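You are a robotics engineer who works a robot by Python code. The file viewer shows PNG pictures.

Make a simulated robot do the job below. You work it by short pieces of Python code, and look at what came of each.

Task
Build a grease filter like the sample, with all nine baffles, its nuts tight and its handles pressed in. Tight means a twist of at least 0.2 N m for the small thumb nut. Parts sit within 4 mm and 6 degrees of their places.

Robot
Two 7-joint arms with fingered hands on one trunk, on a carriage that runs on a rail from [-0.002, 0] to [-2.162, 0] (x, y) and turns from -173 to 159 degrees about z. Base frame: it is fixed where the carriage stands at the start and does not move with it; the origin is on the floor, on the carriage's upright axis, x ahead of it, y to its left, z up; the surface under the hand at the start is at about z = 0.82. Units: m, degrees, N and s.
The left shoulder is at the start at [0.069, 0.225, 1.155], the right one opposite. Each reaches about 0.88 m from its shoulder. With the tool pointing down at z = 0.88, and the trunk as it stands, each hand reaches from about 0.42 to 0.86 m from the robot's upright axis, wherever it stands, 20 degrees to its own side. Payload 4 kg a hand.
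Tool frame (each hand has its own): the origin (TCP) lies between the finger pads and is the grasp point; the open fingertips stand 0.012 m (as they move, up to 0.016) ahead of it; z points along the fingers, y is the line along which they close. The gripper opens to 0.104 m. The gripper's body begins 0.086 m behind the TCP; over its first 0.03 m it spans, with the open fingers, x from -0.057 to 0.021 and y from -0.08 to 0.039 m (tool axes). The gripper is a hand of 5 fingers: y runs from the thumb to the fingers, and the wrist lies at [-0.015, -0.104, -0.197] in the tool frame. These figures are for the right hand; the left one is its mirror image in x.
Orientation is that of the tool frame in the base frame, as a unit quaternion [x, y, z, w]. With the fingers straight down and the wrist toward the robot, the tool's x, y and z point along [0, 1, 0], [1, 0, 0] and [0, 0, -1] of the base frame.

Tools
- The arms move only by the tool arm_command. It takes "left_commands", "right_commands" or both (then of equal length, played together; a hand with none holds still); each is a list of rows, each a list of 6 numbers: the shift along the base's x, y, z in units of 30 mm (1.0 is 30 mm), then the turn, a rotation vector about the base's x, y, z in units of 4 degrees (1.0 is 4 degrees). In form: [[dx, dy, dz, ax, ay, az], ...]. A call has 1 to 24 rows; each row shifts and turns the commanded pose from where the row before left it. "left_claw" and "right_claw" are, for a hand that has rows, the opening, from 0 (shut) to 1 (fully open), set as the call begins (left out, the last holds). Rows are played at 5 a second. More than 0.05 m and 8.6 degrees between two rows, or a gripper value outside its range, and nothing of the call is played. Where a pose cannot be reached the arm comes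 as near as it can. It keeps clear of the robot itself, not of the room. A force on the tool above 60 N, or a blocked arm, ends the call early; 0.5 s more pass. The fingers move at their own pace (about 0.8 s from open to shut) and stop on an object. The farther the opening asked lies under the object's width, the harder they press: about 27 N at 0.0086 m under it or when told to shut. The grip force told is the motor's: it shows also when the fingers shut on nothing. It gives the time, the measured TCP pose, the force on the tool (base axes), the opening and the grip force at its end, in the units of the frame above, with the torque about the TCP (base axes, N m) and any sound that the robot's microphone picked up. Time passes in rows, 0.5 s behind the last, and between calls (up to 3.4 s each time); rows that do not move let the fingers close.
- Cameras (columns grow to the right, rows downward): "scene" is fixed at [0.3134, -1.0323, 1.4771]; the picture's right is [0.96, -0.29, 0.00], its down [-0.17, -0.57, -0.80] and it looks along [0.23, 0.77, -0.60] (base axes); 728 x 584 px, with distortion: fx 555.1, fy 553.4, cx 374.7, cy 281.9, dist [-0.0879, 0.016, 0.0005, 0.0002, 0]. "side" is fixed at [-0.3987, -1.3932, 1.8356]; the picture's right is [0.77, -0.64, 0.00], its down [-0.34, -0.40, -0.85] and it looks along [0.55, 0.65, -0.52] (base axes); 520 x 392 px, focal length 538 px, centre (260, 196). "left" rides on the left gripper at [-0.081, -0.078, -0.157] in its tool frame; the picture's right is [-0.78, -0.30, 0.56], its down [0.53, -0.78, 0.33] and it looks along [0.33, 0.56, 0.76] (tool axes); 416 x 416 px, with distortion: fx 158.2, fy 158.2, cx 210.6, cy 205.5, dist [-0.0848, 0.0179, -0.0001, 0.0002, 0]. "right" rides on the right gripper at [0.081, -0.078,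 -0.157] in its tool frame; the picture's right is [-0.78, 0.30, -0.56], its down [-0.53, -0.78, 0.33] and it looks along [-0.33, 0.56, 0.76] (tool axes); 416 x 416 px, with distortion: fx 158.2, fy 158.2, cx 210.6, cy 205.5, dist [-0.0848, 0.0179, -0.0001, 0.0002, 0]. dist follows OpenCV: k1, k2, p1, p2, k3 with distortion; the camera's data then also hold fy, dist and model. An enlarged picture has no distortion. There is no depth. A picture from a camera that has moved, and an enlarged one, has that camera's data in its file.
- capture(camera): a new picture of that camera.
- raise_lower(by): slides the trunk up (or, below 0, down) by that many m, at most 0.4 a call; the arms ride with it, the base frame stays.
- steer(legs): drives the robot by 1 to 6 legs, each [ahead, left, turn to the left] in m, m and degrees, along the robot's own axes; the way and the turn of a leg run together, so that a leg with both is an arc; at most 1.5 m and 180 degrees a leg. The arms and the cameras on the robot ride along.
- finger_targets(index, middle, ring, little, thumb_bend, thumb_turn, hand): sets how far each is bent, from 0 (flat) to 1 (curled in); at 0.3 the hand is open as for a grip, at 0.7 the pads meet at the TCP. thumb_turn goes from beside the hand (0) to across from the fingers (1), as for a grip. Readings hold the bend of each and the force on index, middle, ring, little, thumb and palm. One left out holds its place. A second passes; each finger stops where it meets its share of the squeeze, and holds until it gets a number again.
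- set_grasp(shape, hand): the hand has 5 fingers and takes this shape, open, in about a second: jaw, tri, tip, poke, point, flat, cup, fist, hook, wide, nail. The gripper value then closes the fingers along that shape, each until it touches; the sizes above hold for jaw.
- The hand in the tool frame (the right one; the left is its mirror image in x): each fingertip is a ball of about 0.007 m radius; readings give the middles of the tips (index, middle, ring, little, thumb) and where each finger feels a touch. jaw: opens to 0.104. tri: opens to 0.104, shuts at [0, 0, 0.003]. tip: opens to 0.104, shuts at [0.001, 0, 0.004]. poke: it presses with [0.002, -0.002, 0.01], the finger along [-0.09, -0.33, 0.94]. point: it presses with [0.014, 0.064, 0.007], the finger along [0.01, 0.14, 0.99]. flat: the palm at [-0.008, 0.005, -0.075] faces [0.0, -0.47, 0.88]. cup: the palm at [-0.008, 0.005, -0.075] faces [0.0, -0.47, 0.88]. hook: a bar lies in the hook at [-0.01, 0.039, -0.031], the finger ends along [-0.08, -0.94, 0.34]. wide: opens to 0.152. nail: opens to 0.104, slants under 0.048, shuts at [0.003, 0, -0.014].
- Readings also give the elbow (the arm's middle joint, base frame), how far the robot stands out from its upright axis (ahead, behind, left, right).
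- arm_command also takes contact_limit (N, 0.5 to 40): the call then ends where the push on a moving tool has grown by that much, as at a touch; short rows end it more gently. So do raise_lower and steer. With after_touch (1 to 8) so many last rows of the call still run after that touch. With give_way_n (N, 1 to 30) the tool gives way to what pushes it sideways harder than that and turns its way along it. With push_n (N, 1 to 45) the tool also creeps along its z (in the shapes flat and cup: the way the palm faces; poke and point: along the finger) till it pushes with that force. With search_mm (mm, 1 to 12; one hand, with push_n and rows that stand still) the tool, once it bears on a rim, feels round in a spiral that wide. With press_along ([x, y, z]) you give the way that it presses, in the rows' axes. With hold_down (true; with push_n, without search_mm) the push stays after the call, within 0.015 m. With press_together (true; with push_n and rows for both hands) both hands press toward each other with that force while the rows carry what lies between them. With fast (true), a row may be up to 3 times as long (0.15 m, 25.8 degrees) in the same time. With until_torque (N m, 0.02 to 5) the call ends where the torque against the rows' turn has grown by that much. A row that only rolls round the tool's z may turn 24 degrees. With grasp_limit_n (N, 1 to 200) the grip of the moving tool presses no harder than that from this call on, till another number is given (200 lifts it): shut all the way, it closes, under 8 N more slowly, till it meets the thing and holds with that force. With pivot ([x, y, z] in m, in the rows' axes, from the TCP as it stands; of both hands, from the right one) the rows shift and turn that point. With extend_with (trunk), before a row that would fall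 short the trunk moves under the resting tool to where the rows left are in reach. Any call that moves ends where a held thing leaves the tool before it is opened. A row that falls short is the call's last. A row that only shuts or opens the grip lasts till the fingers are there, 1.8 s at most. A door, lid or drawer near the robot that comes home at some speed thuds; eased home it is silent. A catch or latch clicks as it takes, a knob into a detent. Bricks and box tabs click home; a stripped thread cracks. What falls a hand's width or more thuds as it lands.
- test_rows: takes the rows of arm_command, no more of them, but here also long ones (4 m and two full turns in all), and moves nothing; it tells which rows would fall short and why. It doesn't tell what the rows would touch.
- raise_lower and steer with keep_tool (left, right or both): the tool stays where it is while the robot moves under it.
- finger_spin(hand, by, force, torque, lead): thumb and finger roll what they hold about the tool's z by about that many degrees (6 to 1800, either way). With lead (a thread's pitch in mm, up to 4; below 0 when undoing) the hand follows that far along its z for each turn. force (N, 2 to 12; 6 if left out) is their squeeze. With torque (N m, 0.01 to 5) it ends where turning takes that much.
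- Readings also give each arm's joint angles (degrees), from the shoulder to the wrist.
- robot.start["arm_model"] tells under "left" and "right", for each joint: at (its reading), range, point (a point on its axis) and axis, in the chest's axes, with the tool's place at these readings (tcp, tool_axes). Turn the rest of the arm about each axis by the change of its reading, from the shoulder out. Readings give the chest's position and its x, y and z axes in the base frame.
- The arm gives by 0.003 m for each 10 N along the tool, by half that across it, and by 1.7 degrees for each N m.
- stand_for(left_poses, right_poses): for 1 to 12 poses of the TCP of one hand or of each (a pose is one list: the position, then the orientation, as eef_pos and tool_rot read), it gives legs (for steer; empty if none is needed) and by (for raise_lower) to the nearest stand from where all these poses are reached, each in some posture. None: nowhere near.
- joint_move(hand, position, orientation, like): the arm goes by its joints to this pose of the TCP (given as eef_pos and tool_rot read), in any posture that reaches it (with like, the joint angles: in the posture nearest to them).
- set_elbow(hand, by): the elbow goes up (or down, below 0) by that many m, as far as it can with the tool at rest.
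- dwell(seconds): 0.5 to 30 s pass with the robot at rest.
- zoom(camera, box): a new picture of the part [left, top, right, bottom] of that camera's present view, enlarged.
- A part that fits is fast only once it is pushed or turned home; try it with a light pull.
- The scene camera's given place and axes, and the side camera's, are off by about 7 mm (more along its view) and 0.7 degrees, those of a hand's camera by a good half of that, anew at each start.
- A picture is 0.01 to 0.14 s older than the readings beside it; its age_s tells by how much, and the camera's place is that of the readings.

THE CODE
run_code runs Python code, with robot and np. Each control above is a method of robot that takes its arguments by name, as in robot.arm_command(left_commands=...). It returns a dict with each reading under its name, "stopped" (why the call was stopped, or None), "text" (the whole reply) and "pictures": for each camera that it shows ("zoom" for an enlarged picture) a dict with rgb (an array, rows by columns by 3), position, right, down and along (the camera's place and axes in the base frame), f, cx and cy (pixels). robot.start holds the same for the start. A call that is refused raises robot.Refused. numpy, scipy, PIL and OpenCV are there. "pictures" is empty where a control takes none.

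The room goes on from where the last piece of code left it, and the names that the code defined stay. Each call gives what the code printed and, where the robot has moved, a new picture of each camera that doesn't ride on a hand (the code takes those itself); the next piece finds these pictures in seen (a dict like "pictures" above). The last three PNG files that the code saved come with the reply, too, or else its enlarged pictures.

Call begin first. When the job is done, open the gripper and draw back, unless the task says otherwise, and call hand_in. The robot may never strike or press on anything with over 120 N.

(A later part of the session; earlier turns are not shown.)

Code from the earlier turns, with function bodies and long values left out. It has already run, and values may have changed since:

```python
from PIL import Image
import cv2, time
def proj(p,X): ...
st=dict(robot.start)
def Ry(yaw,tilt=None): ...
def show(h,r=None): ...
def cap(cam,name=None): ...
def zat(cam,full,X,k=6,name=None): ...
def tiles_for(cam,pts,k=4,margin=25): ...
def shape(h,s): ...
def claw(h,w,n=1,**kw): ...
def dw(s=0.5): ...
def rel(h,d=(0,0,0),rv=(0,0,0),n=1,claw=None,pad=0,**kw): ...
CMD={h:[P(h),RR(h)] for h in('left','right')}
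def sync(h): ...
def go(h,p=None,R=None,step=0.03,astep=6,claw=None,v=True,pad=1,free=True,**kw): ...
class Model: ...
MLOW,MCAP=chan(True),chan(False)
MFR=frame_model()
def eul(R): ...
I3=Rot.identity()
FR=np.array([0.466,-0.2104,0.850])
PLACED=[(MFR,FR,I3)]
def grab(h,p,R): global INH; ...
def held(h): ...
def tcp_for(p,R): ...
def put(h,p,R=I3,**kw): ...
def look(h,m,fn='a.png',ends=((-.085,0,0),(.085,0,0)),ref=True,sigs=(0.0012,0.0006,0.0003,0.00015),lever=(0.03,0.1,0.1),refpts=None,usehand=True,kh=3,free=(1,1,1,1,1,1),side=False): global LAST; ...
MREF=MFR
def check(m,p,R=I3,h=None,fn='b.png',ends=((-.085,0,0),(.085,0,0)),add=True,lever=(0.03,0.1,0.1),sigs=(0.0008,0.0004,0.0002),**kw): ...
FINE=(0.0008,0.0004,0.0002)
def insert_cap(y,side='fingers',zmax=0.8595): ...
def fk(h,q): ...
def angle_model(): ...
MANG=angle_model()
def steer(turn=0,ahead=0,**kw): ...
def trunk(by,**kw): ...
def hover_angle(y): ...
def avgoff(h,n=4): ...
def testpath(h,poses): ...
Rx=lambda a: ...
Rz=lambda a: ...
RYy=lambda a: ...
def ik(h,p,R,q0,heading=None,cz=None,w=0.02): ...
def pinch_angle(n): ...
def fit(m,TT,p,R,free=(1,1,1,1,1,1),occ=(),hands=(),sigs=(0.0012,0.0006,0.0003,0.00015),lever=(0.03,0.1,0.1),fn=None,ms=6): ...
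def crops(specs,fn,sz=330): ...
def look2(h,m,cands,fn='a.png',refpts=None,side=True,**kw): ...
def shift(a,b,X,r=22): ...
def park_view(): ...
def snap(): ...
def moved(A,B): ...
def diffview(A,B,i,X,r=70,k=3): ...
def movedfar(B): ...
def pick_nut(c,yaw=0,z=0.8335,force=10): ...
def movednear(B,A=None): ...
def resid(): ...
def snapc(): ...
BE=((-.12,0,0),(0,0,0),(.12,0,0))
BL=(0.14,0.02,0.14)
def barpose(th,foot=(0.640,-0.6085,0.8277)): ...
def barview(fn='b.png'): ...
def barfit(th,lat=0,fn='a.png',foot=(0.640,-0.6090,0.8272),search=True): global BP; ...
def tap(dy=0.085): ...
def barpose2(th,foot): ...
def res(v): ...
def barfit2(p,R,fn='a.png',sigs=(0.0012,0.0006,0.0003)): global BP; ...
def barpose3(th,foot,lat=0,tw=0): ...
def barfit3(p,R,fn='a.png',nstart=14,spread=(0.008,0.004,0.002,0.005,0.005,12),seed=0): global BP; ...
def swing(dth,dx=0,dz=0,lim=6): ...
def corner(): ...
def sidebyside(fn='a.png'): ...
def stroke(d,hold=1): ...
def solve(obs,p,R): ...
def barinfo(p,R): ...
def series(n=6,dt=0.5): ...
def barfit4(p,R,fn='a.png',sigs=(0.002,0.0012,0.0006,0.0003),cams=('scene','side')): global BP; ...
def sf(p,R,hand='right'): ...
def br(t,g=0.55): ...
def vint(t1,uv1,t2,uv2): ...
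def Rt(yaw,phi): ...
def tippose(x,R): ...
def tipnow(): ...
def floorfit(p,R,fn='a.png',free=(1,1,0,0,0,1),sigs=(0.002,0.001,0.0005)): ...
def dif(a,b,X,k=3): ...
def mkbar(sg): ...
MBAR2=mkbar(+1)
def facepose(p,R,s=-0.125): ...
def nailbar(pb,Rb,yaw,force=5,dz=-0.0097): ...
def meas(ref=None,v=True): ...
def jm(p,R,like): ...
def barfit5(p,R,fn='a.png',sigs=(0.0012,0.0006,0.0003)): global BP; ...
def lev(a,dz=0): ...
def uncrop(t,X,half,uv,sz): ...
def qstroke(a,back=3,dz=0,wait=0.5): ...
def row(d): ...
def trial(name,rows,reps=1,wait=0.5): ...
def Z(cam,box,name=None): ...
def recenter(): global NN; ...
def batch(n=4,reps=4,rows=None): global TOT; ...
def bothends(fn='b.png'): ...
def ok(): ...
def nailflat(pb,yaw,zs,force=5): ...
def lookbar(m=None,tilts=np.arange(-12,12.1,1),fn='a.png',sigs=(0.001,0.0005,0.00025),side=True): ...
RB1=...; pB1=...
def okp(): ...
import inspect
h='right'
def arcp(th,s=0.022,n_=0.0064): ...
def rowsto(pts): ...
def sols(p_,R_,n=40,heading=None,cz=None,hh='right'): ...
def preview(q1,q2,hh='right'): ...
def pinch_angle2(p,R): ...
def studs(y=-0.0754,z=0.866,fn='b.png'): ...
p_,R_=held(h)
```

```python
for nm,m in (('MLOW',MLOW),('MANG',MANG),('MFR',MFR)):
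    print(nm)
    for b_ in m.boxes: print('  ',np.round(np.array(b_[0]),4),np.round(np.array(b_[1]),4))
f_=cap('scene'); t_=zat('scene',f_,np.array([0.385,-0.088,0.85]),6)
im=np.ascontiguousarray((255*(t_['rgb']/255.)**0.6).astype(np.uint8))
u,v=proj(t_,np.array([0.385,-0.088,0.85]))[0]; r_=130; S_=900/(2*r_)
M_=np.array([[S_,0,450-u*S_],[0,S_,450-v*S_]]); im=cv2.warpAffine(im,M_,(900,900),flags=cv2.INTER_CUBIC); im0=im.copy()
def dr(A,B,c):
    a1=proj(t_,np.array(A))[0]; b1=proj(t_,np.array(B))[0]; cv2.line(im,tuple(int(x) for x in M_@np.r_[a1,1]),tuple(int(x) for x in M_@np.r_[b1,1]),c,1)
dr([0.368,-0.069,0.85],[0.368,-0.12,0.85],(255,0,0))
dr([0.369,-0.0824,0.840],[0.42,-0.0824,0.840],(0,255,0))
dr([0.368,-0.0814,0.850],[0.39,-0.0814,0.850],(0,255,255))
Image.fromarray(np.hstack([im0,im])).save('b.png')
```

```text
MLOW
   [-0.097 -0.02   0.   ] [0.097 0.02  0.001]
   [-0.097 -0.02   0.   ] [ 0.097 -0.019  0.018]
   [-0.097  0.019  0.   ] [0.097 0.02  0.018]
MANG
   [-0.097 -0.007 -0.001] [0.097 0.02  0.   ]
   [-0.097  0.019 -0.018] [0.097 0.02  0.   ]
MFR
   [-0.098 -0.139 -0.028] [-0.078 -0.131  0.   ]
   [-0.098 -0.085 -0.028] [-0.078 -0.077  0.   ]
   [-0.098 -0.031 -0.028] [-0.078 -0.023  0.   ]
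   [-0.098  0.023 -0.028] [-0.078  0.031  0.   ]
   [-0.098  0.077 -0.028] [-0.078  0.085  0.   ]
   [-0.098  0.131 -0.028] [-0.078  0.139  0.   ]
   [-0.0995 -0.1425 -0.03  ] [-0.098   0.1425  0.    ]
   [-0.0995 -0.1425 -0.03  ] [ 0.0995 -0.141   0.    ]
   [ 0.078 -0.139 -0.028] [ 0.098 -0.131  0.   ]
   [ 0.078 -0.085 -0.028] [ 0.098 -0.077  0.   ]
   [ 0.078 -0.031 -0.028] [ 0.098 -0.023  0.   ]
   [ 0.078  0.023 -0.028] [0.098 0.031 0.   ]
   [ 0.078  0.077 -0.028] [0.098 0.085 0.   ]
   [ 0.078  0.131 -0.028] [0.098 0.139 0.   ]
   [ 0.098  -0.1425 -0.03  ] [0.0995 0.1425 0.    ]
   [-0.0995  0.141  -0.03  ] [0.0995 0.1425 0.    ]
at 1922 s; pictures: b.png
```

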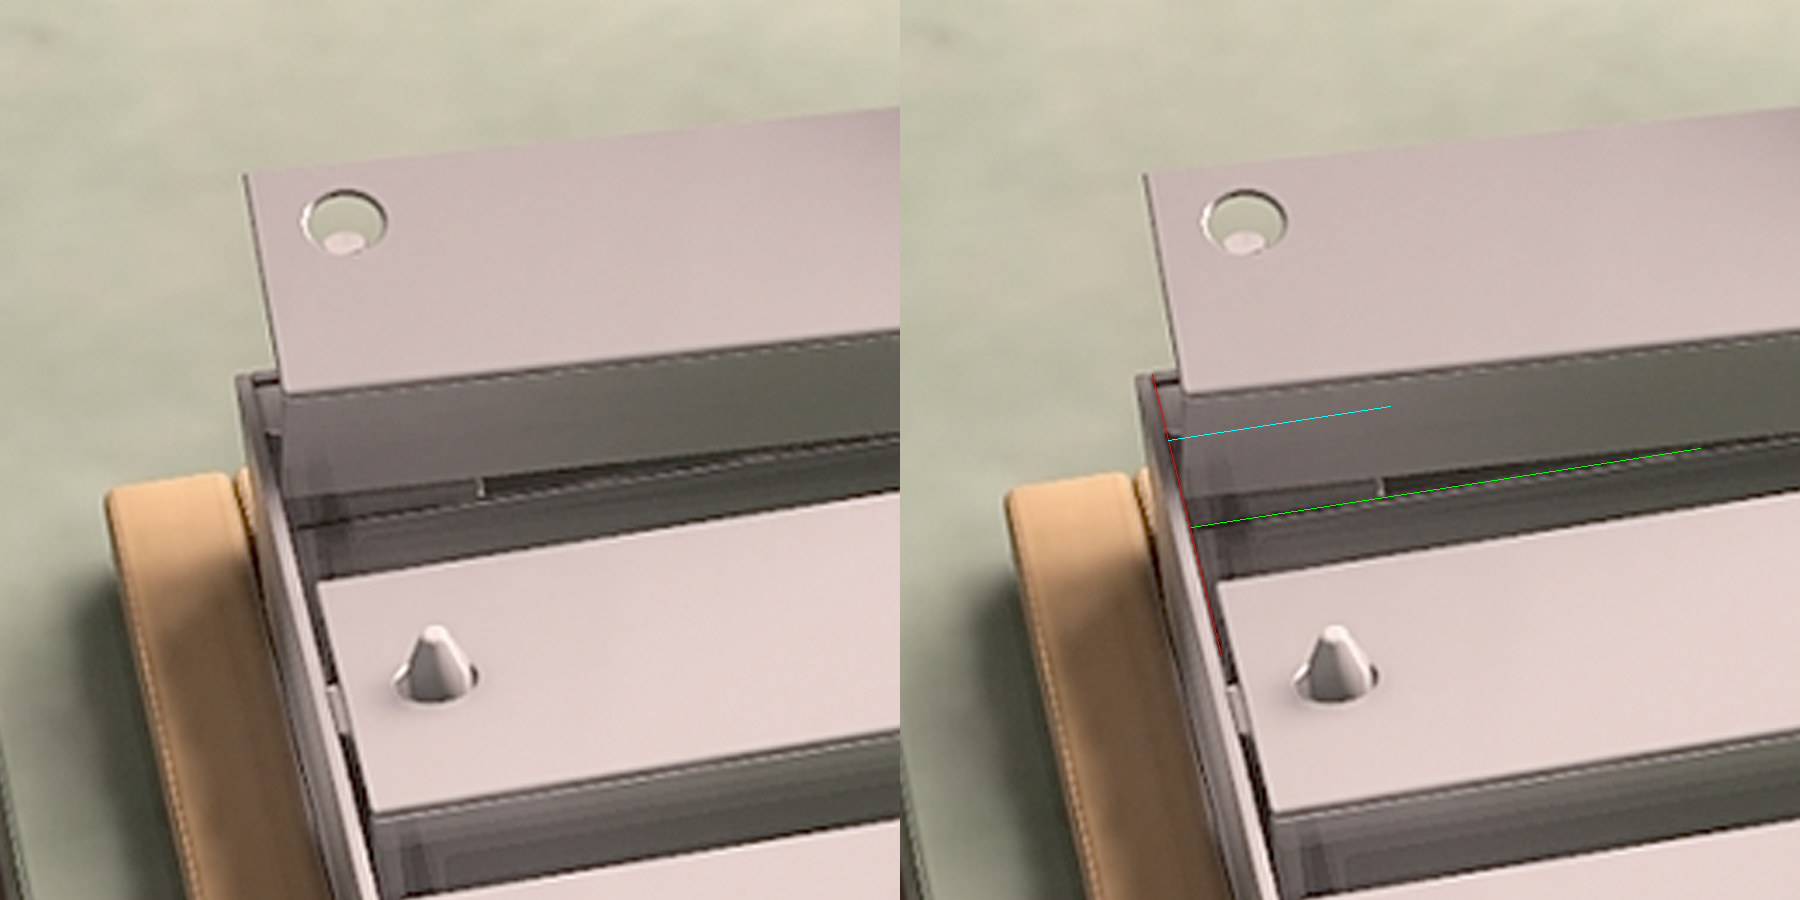

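```python
rel(h,[0.0008,0,0.002],n=2,pad=2); show(h); studs()
look(h,MANG,sigs=(0.002,0.001,0.0005,0.0003),side=True); print(st['right_fingertips'],INH[0], eul(INH[1]))
def ends2():
    p_,R_=held(h)
    for s in (-1,1): print(s,[np.round(p_+R_.apply(v),4) for v in ([s*0.088,0,0],[s*0.097,0.02,-0.018])])
ends2()
```

```text
right t 1922.6 p [ 0.4689 -0.0705  0.8698] ypr [ 81.7   0.4 -64. ] F [-0.3, -0.5, -1.1] T [0.04, -0.02, 0.01] w 0.0 gf 14.8 ff [13.9, 0.0, 0.0, 0.1, 13.0, 0.1] stop None
hand cam sees frame off by [-3.28  1.85  0.  ] [ 0.   0.  -0.2] 1.07
part [ 0.4668 -0.0757  0.8679] [ -21.61   -0.38 -179.57] q 1.06 vs guess [-0.  -0.3  0.2]
[[0.0018, 0.0044, 0.0044], [-0.0091, -0.0019, -0.0581], [-0.0237, -0.0051, -0.0645], [-0.0374, -0.0051, -0.0711], [0.0011, -0.0057, 0.0019]] [ 0.002  -0.0016  0.0062] [94.47 -0.75 -8.97]
-1 [array([ 0.5548, -0.075 ,  0.8673]), array([ 0.5638, -0.0869,  0.8431])]
1 [array([ 0.3788, -0.0763,  0.8684]), array([ 0.3698, -0.0884,  0.8444])]
at 1923 s; pictures: scene, side, b.png, a.png
```

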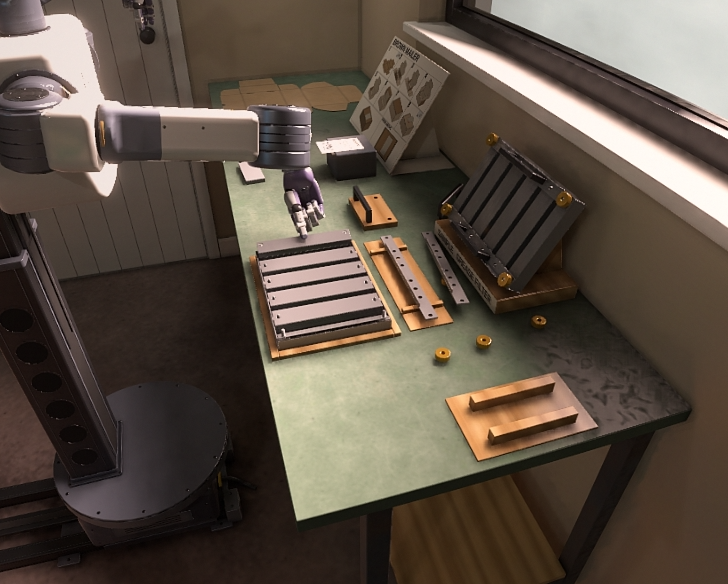

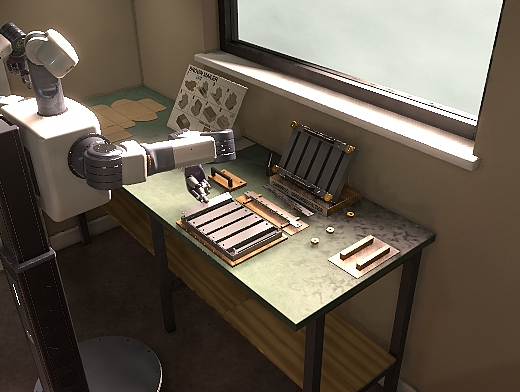

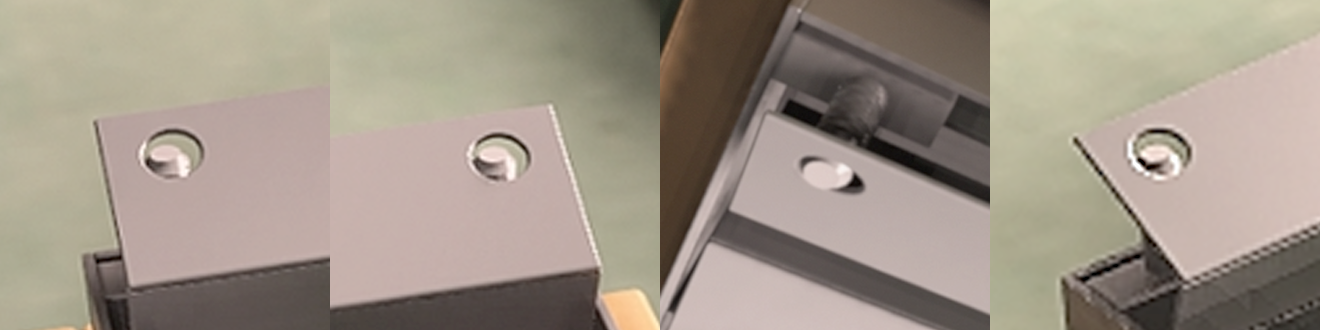

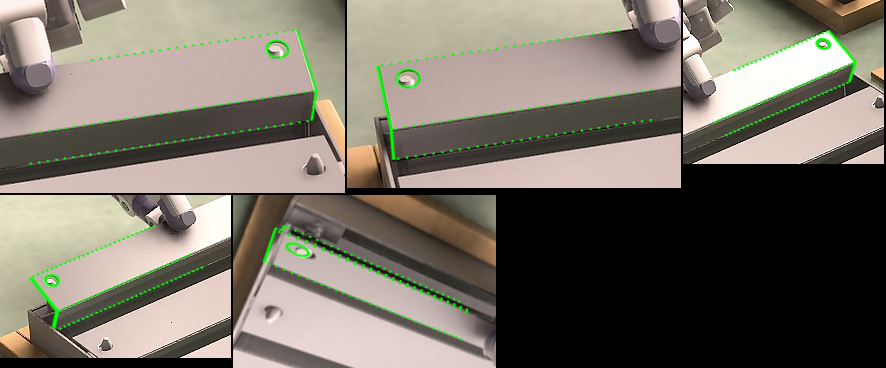

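```python
rel(h,[-0.0003,0,-0.0035],n=3,pad=2); show(h); studs(z=0.864,fn='a.png')
```

```text
right t 1923.9 p [ 0.4696 -0.07    0.8663] ypr [ 81.7   0.4 -64. ] F [0.4, -1.0, -0.3] T [0.02, -0.01, -0.02] w 0.0 gf 14.8 ff [13.4, 0.1, 0.0, 0.0, 13.4, 0.0] stop None
at 1924 s; pictures: scene, side, a.png
```

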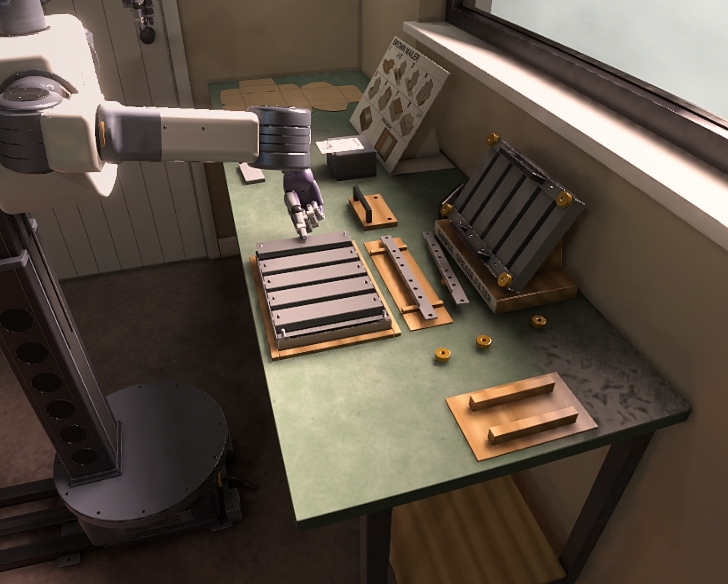

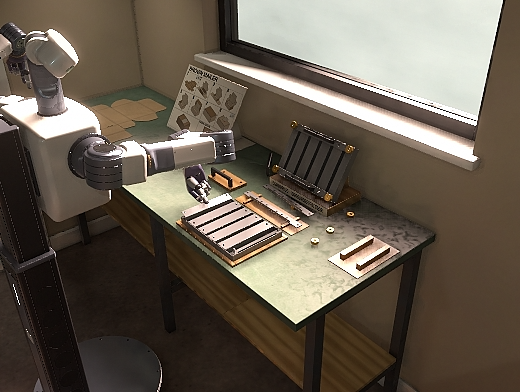

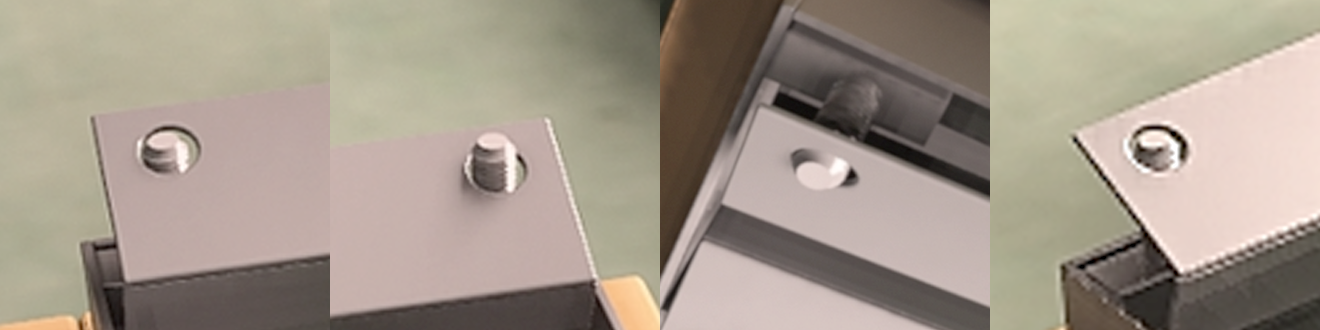

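```python
rel(h,[-0.0002,-0.0002,-0.003],n=3,pad=2); show(h); studs(z=0.864,fn='a.png')
look(h,MANG,sigs=(0.002,0.001,0.0005,0.0003),side=True,fn='b.png'); print(st['right_fingertips'],INH[0], eul(INH[1])); ends2()
```

```text
right t 1924.9 p [ 0.4687 -0.0708  0.8629] ypr [ 81.7   0.4 -64. ] F [0.3, -1.0, -1.7] T [0.01, -0.02, -0.02] w 0.0 gf 15.3 ff [13.9, 0.0, 0.1, 0.0, 13.2, 0.1] stop None
hand cam sees frame off by [-4.94  3.35  0.  ] [ 0.    0.   -0.31] 1.05
part [ 0.4666 -0.0775  0.8608] [ -14.47   -0.07 -179.72] q 0.98 vs guess [ 0.3 -1.6 -0.6]
[[0.0023, 0.005, 0.0039], [-0.0091, -0.0019, -0.0581], [-0.0237, -0.0051, -0.0645], [-0.0374, -0.0051, -0.0711], [0.0013, -0.005, 0.0031]] [ 0.0017 -0.0018  0.008 ] [101.6   -0.75  -8.62]
-1 [array([ 0.5546, -0.0771,  0.8607]), array([ 0.5637, -0.0919,  0.8383])]
1 [array([ 0.3786, -0.078 ,  0.8609]), array([ 0.3697, -0.0929,  0.8385])]
at 1925 s; pictures: scene, side, a.png, b.png
```

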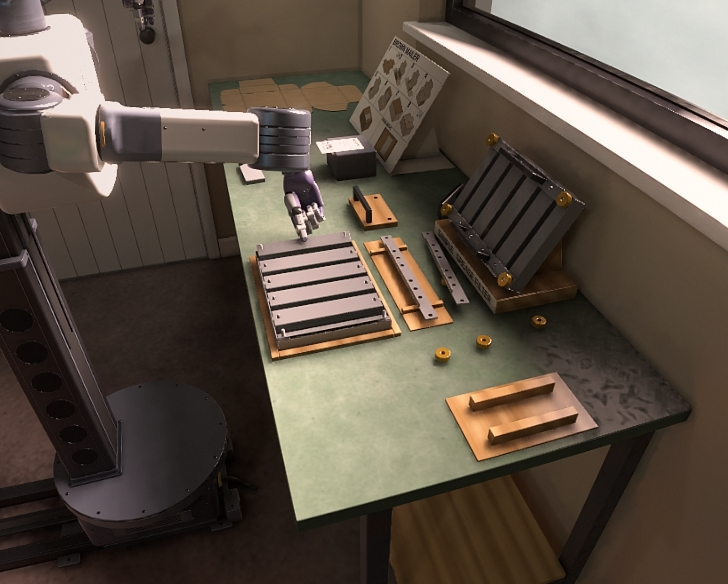

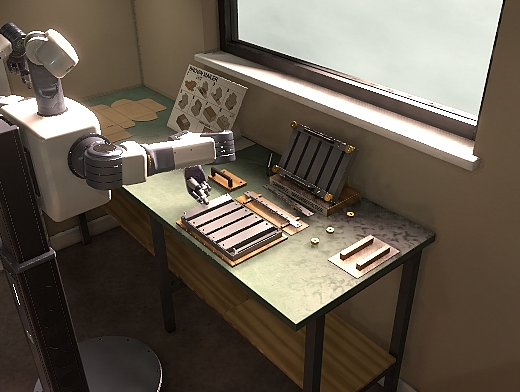

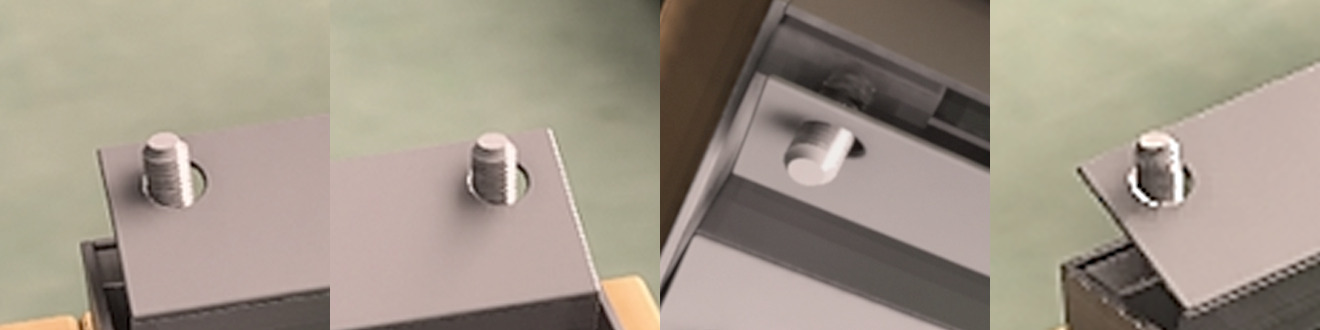

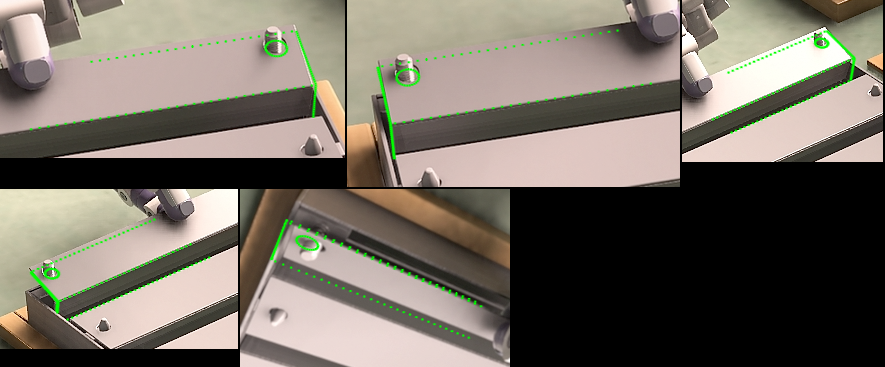

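```python
rel(h,[0,0,0.0006],n=1,pad=0)
claw(h,0.0,4,grasp_limit_n=2); show(h)
rel(h,[0,0.020,0.007],n=10,pad=2); show(h)
rel(h,[0,0.02,0.04],n=4,pad=2); show(h)
studs(z=0.858,fn='a.png')
pA2,RA2=check(MANG,np.array([0.466,-0.0754,0.853]),Rx(25)*Rz(180),h=None,add=False,sigs=(0.002,0.001,0.0005,0.0003))
```

```text
right t 1926.5 p [ 0.4687 -0.0702  0.8642] ypr [ 81.7   0.4 -63.9] F [-1.7, -2.2, 0.3] T [-0.02, 0.01, 0.03] w 0.0 gf 2.7 ff [5.0, 0.1, 0.0, 0.1, 2.0, 0.0] stop None
!! off by [ 0.0004 -0.0199 -0.0039]
right t 1929.0 p [ 0.469  -0.0696  0.8666] ypr [ 81.9   0.7 -65.5] F [-2.4, -31.7, -7.9] T [-0.47, 0.03, 0.03] w 0.0005 gf 1.5 ff [32.4, 0.0, 0.1, 0.0, 1.3, 0.0] stop None
right t 1930.5 p [ 0.4695 -0.0298  0.9103] ypr [ 81.8   0.3 -63.9] F [-0.2, 0.1, 0.6] T [-0.01, 0.01, -0.03] w 0.0 gf 2.4 ff [0.1, 0.0, 0.0, 0.0, 0.0, 0.0] stop None
seated [ 0.4659 -0.0831  0.8588] [ -28.62   -2.43 -176.33] 1.09
at 1931 s; pictures: scene, side, a.png, b.png
```

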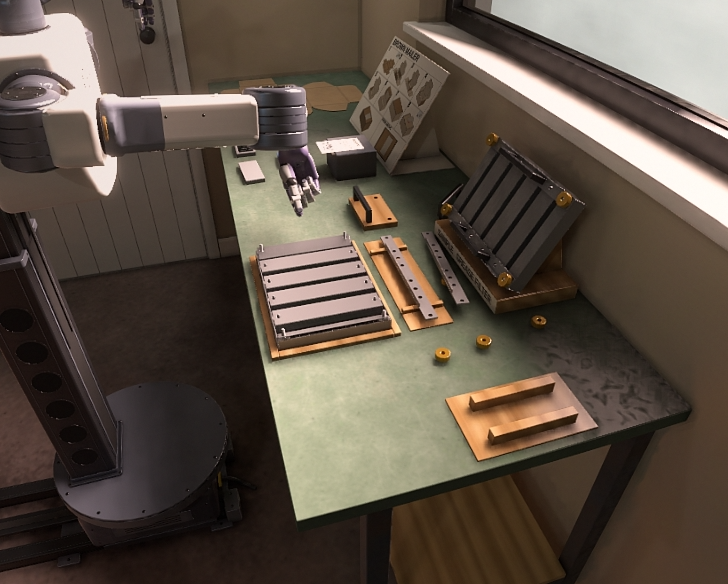

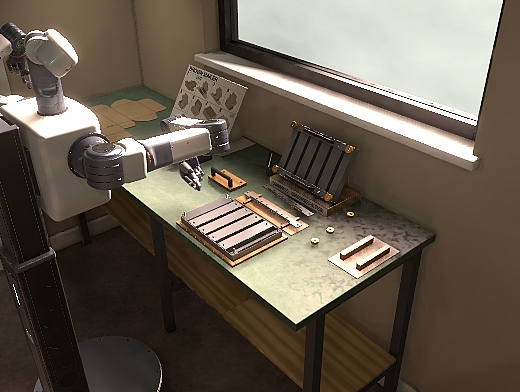

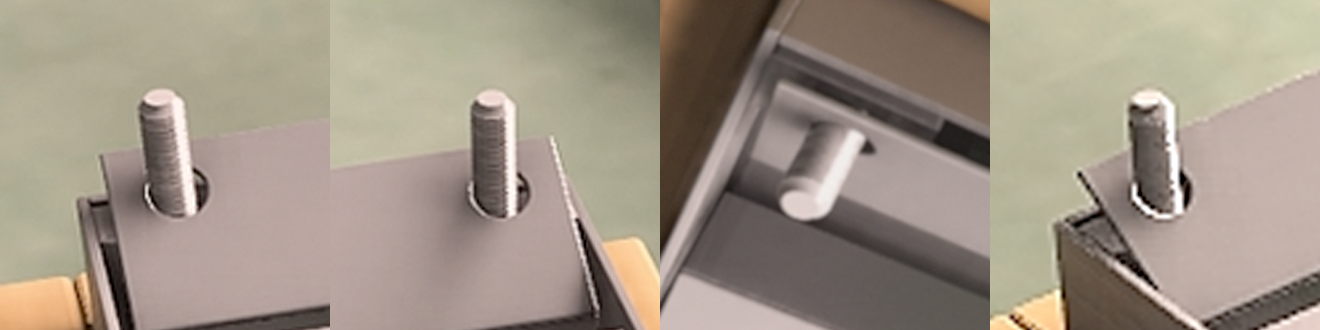

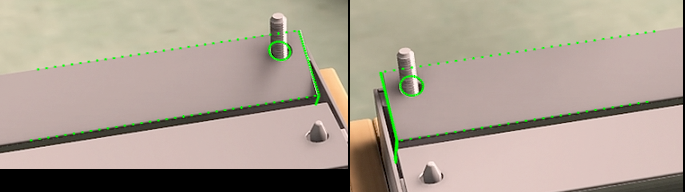

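```python
PLACED.append((MANG,np.array([0.466,-0.0756,0.853]),Rx(27.5)*Rz(180)))
go(h,[0.47,-0.03,0.98],step=0.02)
Q4=[np.array([FR[0]+a*0.07,FR[1]+b*0.1,0.85]) for a in (-1,1) for b in (-1,0,1)]
TT=tiles_for('scene',Q4,k=5,margin=50)
pf,Rf,q=fit(MREF,TT,FR,I3,free=(1,1,0,0,0,1),occ=PLACED[1:],lever=(.1,.1,.1),sigs=(0.0008,0.0004,0.0002),fn='a.png'); print((pf-FR)*1e3,eul(Rf),q)
f_=cap('scene'); zat('scene',f_,FR+[0.02,0,0],3.6,'b.png')
zat('scene',f_,np.array([0.85,-0.2,0.93]),3.5,'c.png')
```

```text
right t 1931.9 p [ 0.4697 -0.0294  0.9805] ypr [ 81.7   0.4 -64. ] F [-0.8, 0.1, 0.5] T [-0.01, 0.01, -0.01] w 0.0 gf 2.5 ff [0.1, 0.0, 0.0, 0.0, 0.1, 0.1] stop None
[0.2188 0.9592 0.    ] [ 0.    0.   -0.03] 1.3177964465803638
at 1932 s; pictures: scene, side, a.png, b.png, c.png
```

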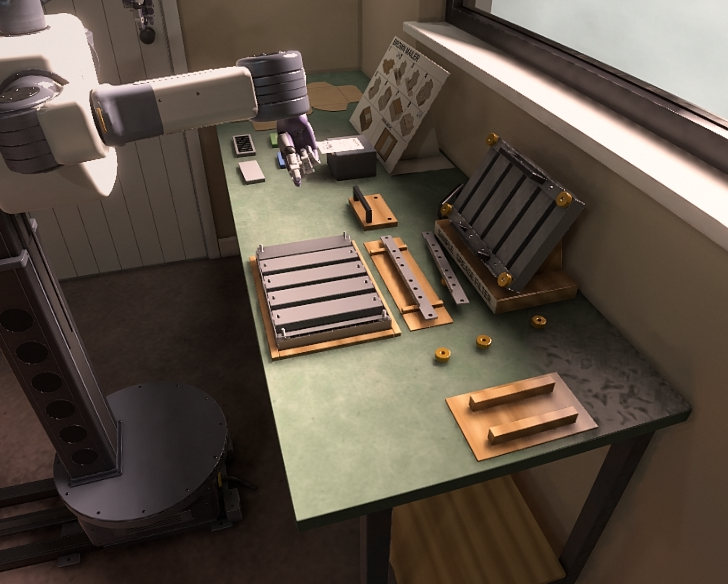

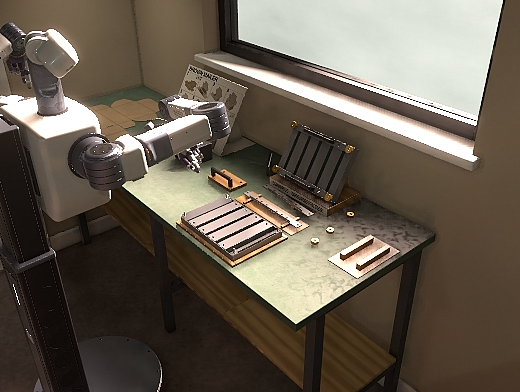

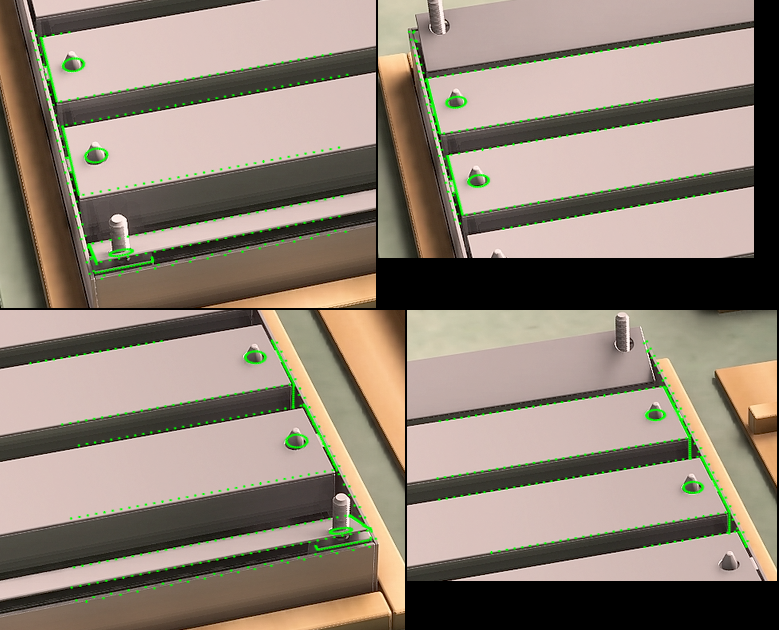

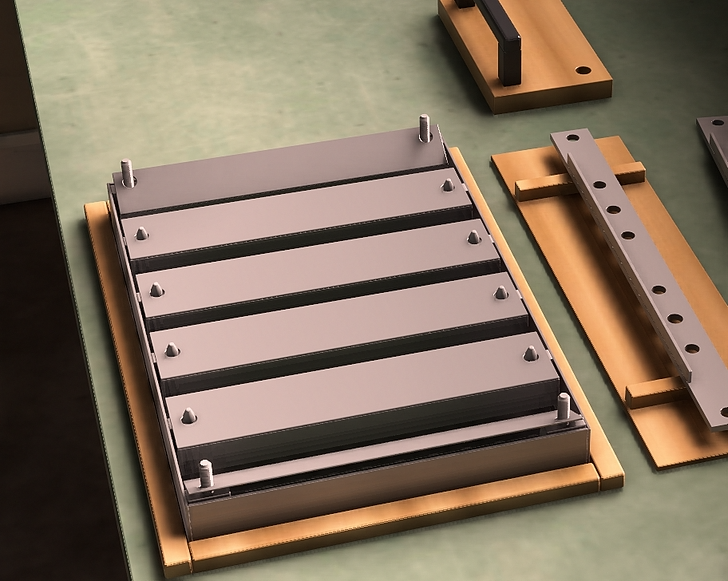

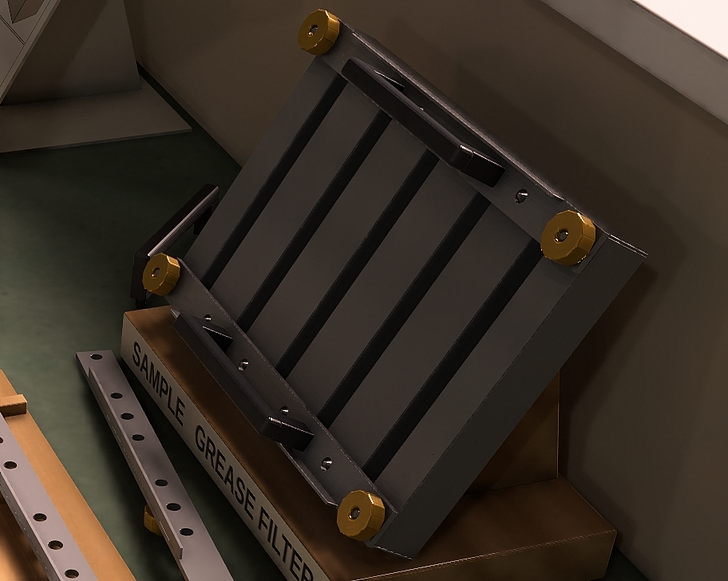

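```python
dF=pf-FR; FR=FR+dF
PLACED[:]=[(m,p+dF,R) for m,p,R in PLACED]; print(FR)
print(BE,BL,FINE,pB1,eul(RB1))
```

```text
[ 0.4662 -0.2094  0.85  ]
((-0.12, 0, 0), (0, 0, 0), (0.12, 0, 0)) (0.14, 0.02, 0.14) (0.0008, 0.0004, 0.0002) [ 0.6441 -0.2111  0.838 ] [ 0.    0.   88.85]
at 1932 s; pictures: none, as the robot has not moved
```

```python
PB=[([0.49,-0.12,1.0],Rx(-30)*Ry(82)),([0.53,-0.2,1.0],Ry(70)),([0.60,-0.21,0.98],Ry(0))]
testpath(h,PB)
for p_,R_ in PB: go(h,p_,R_); print('   ',st['right_joint angles'],st['right_elbow'])
shape(h,'nail'); claw(h,0.036,4,grasp_limit_n=5); sync(h); show(h)
testpath(h,[([0.644,-0.211,0.828],Ry(-1)),([0.644,-0.211,0.89],Ry(-1)),([0.378,-0.209,0.89],Ry(0)),([0.378,-0.209,0.845],Ry(0))])
qq=np.array(st['right_joint angles'],float)
for cz in (1.2,1.27):
    for p_ in ([0.644,-0.211,0.828],[0.5,-0.211,0.89],[0.378,-0.209,0.89],[0.378,-0.209,0.845]):
        qq,e_,el=ik(h,p_,Ry(0),qq,None,cz); print(cz,qq,e_,el)
```

```text
every row is in reach
right t 1933.8 p [ 0.4912 -0.1194  1.0021] ypr [ 81.8  -0.  -30.2] F [-0.5, 0.1, -0.4] T [-0.01, -0.03, -0.02] w 0.0 gf 1.7 ff [0.0, 0.1, 0.0, 0.0, 0.1, 0.0] stop None
    [92.0, 38.6, -89.4, 106.4, 89.6, -83.4, -12.9] [0.365, -0.4075, 1.2182]
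right t 1935.5 p [ 0.5297 -0.1995  1.0002] ypr [70.1  0.1 -0.1] F [0.0, 1.1, 0.4] T [0.02, -0.03, -0.02] w 0.0 gf 1.8 ff [0.1, 0.1, 0.1, 0.1, 0.0, 0.1] stop None
    [79.3, 62.3, -77.8, 103.7, 104.1, -61.1, -31.2] [0.261, -0.5054, 1.1778]
right t 1938.2 p [ 0.5997 -0.2105  0.9787] ypr [-0.1 -0.2  0.2] F [-0.9, 0.4, -0.7] T [0.02, -0.02, -0.01] w 0.0 gf 1.8 ff [0.0, 0.1, 0.1, 0.1, 0.0, 0.1] stop None
    [82.2, 54.7, -85.7, 108.6, 52.9, -69.7, 62.3] [0.2976, -0.4797, 1.1795]
right t 1941.4 p [ 0.5992 -0.2108  0.9791] ypr [-0.1 -0.2  0.2] F [-0.2, -0.3, 0.3] T [0.0, 0.0, -0.02] w 0.0362 gf 0.1 ff [0.0, 0.0, 0.0, 0.0, 0.1, 0.0] stop None
right hand would fall short: row 18 (row 18: joint 4 at its end (1 is at the shoulder); short by 0.017 m and 0.0 degrees; another posture of the arm reaches the last pose; with extend_with the robot looks for a place from which the rows are in reach)
1.2 [ 70.  46. -90.  90.  41. -54.  64.] 0.0 [ 0.322 -0.444  1.113]
1.2 [ 70.  63. -90. 126.  36. -69.  76.] 0.0 [ 0.254 -0.509  1.141]
1.2 [ 68.  70. -97. 144.  29. -76.  86.] 13.8 [ 0.215 -0.53   1.148]
1.2 [  61.   69. -101.  142.   15.  -74.   92.] 0.0 [ 0.214 -0.527  1.128]
1.27 [ 67.  42. -97.  83.  36. -46.  70.] 0.0 [ 0.33  -0.426  1.162]
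1.27 [ 66.  60. -97. 120.  26. -63.  82.] 0.0 [ 0.262 -0.499  1.19 ]
1.27 [  57.   67. -102.  139.   10.  -73.   93.] 0.0 [ 0.215 -0.523  1.186]
1.27 [  53.   64. -104.  133.    4.  -69.   96.] 0.0 [ 0.22  -0.515  1.166]
at 1941 s; pictures: scene, side
```

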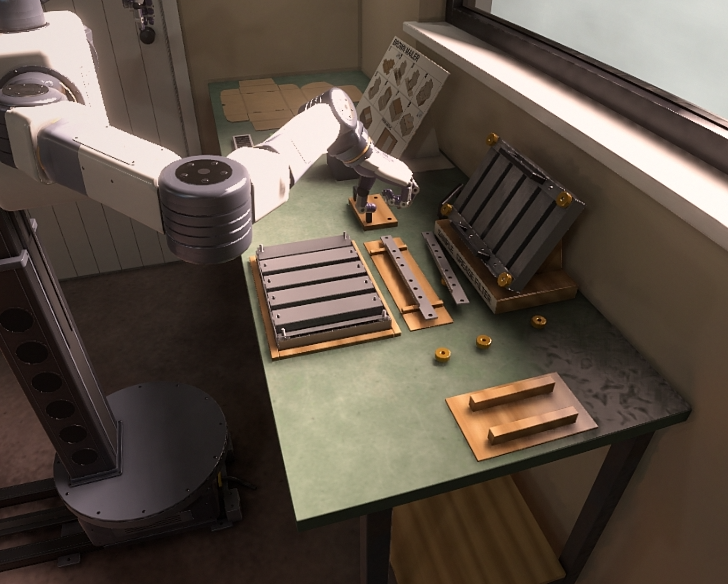

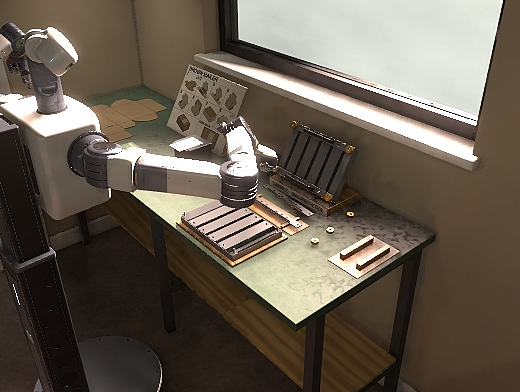

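```python
trunk(0.08); steer(-8); show(h)
go(h,[0.644,-0.211,0.92],Ry(-1)); print('   ',st['right_joint angles'],st['right_elbow'])
testpath(h,[([0.644,-0.211,0.828],Ry(-1)),([0.644,-0.211,0.89],Ry(-1)),([0.378,-0.209,0.90],Ry(0)),([0.378,-0.209,0.845],Ry(0))])
EE=[pB1+RB1.apply([s,0,0]) for s in (-.12,-.05,.05,.12)]
TT=tiles_for('scene',EE,k=5,margin=60)+tiles_for(h,EE,k=3,margin=45)+tiles_for('side',EE,k=5,margin=40)
pb,Rb,q=fit(MBAR2,TT,pB1,RB1,hands=[h],lever=BL,sigs=(0.001,0.0005,0.00025),fn='a.png'); print(pb,eul(Rb),q)
```

```text
[-0.0022, -0.0001, 1.2843] None
[]
[-0.0047, -0.0021, -5.7] None
[]
right t 1944.1 p [ 0.563  -0.2909  1.059 ] ypr [-8.  -0.2  0.2] F [1.4, 0.7, 0.0] T [-0.02, 0.02, 0.01] w 0.0362 gf 0.0 ff [0.0, 0.0, 0.0, 0.0, 0.0, 0.0] stop None
right t 1945.9 p [ 0.6461 -0.2137  0.9206] ypr [-1.5  0.1 -0.2] F [-0.4, -0.5, -0.2] T [-0.02, 0.0, 0.0] w 0.0362 gf 0.0 ff [0.0, 0.0, 0.0, 0.0, 0.0, 0.0] stop None
    [70.7, 33.6, -89.5, 82.2, 43.3, -54.9, 59.0] [0.3025, -0.4283, 1.1896]
every row is in reach
[ 0.6447 -0.2102  0.8371] [ 1.37  0.05 88.8 ] 1.0121589854869364
at 1946 s; pictures: scene, side, a.png
```

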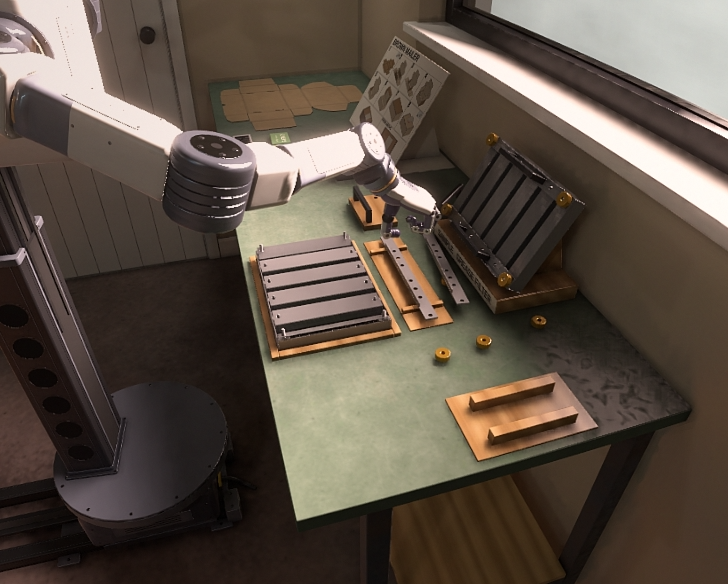

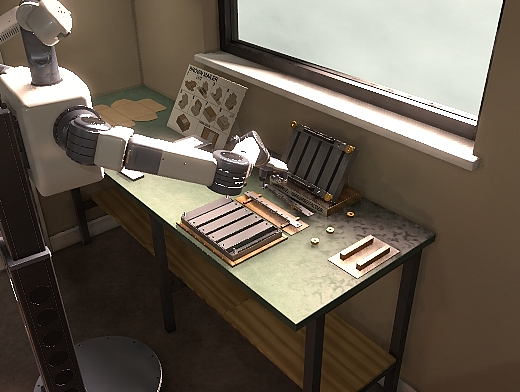

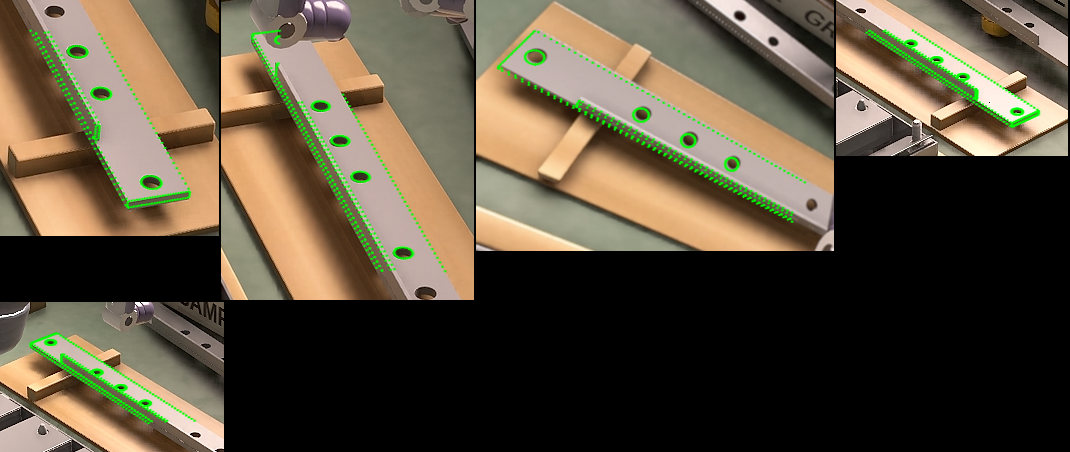

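```python
pb=np.array([0.6444,-0.2107,0.838]); Rb=Rz(88.8)
nailbar(pb,Rb,-1.2)
if ok():
    go(h,CMD[h][0]+[0,0,0.008],step=0.004,free=False); go(h,CMD[h][0]+[0,0,0.014],step=0.007,free=False); dw(1); print(ok())
    lookbar(); print(st['right_fingertips'])
```

```text
[[-0.0012 -0.001  -0.0013]
 [-0.0002 -0.0012 -0.0007]]
[-0.0007 -0.0011 -0.001 ]
right t 1952.0 p [ 0.6458 -0.2125  0.8278] ypr [-1.5  0.  -0.2] F [-0.3, -0.9, -0.4] T [-0.01, -0.03, 0.0] w 0.0362 gf 0.1 ff [0.1, 0.1, 0.0, 0.1, 0.0, 0.0] stop None
right t 1954.0 p [ 0.6456 -0.2114  0.8294] ypr [-1.5  0.  -0.2] F [-0.4, 0.0, 1.3] T [0.0, -0.04, 0.05] w 0.0183 gf 5.1 ff [5.6, 0.0, 0.0, 0.0, 5.8, 0.1] stop None
[[0.0025, 0.0151, -0.0135], [-0.0086, -0.0042, -0.0556], [-0.0249, -0.007, -0.0624], [-0.0356, -0.0079, -0.0682], [0.0026, -0.0181, -0.0148]]
right t 1954.9 p [ 0.645  -0.2118  0.8367] ypr [-1.5  0.  -0.2] F [0.8, 0.0, -1.5] T [0.02, 0.0, 0.01] w 0.0176 gf 5.2 ff [4.9, 0.0, 0.1, 0.0, 4.8, 0.1] stop None
right t 1955.8 p [ 0.6451 -0.2114  0.8501] ypr [-1.5  0.  -0.2] F [1.2, -0.7, -0.9] T [0.0, 0.03, 0.0] w 0.0176 gf 4.9 ff [4.9, 0.1, 0.1, 0.0, 4.8, 0.0] stop None
True
bar [ 0.645  -0.2095  0.8596] [ 1.35  2.29 87.27] q 1.03
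in hand [ 0.0027 -0.0005 -0.0083]
[[0.0025, 0.0151, -0.0135], [-0.0092, -0.0033, -0.0574], [-0.0255, -0.0064, -0.0633], [-0.0369, -0.0059, -0.0682], [0.0026, -0.0181, -0.0148]]
at 1957 s; pictures: scene, side, a.png
```

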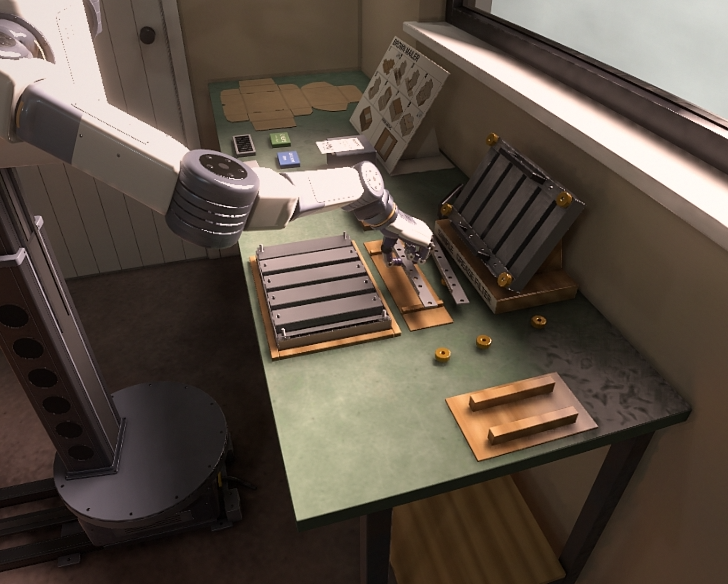

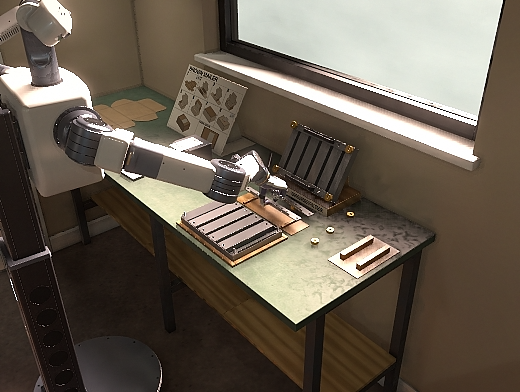

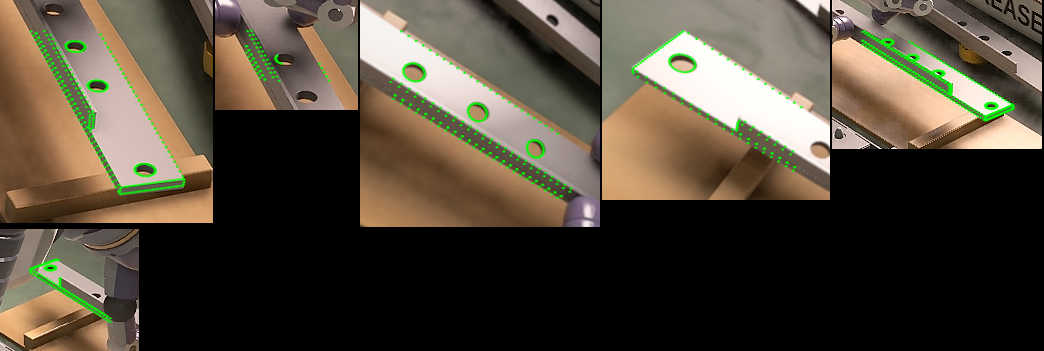

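```python
RBN=Rz(90); tN=np.array([FR[0]-0.088,FR[1],0.0])
put(h,[0.645,-0.2095,0.897],RBN,step=0.01,astep=2); 
if ok(): put(h,tN+[0,0,0.897],RBN,step=0.015); print(st['right_joint angles'],st['right_elbow'])
dw(1); print(ok())
lookbar(tilts=np.arange(-5,5.1,1))
def refN(x): return [np.array([x,FR[1]+d,0.853]) for d in (0.135,0.081,0.027,-0.027)]+[np.array([x+0.04*np.sign(FR[0]-x),FR[1]+d,0.853]) for d in (0.1,)]
```

```text
right t 1958.0 p [ 0.646  -0.2117  0.8887] ypr [ 1.7 -1.7  2.4] F [0.7, -0.2, -0.6] T [0.0, 0.0, -0.01] w 0.0182 gf 4.5 ff [6.1, 0.0, 0.0, 0.0, 6.2, 0.1] stop None
right t 1962.2 p [ 0.3798 -0.2115  0.8883] ypr [ 1.6 -1.2  2.5] F [0.7, -0.1, -0.8] T [-0.01, -0.03, -0.02] w 0.0187 gf 5.3 ff [6.2, 0.0, 0.0, 0.0, 6.1, 0.1] stop None
[52.0, 59.6, -94.6, 132.4, 10.7, -65.9, 84.8] [0.163, -0.5272, 1.1676]
True
bar [ 0.3787 -0.2083  0.8961] [ 1.11  0.06 90.55] q 0.98
in hand [ 0.0037 -0.0004 -0.0074]
at 1963 s; pictures: scene, side, a.png
```

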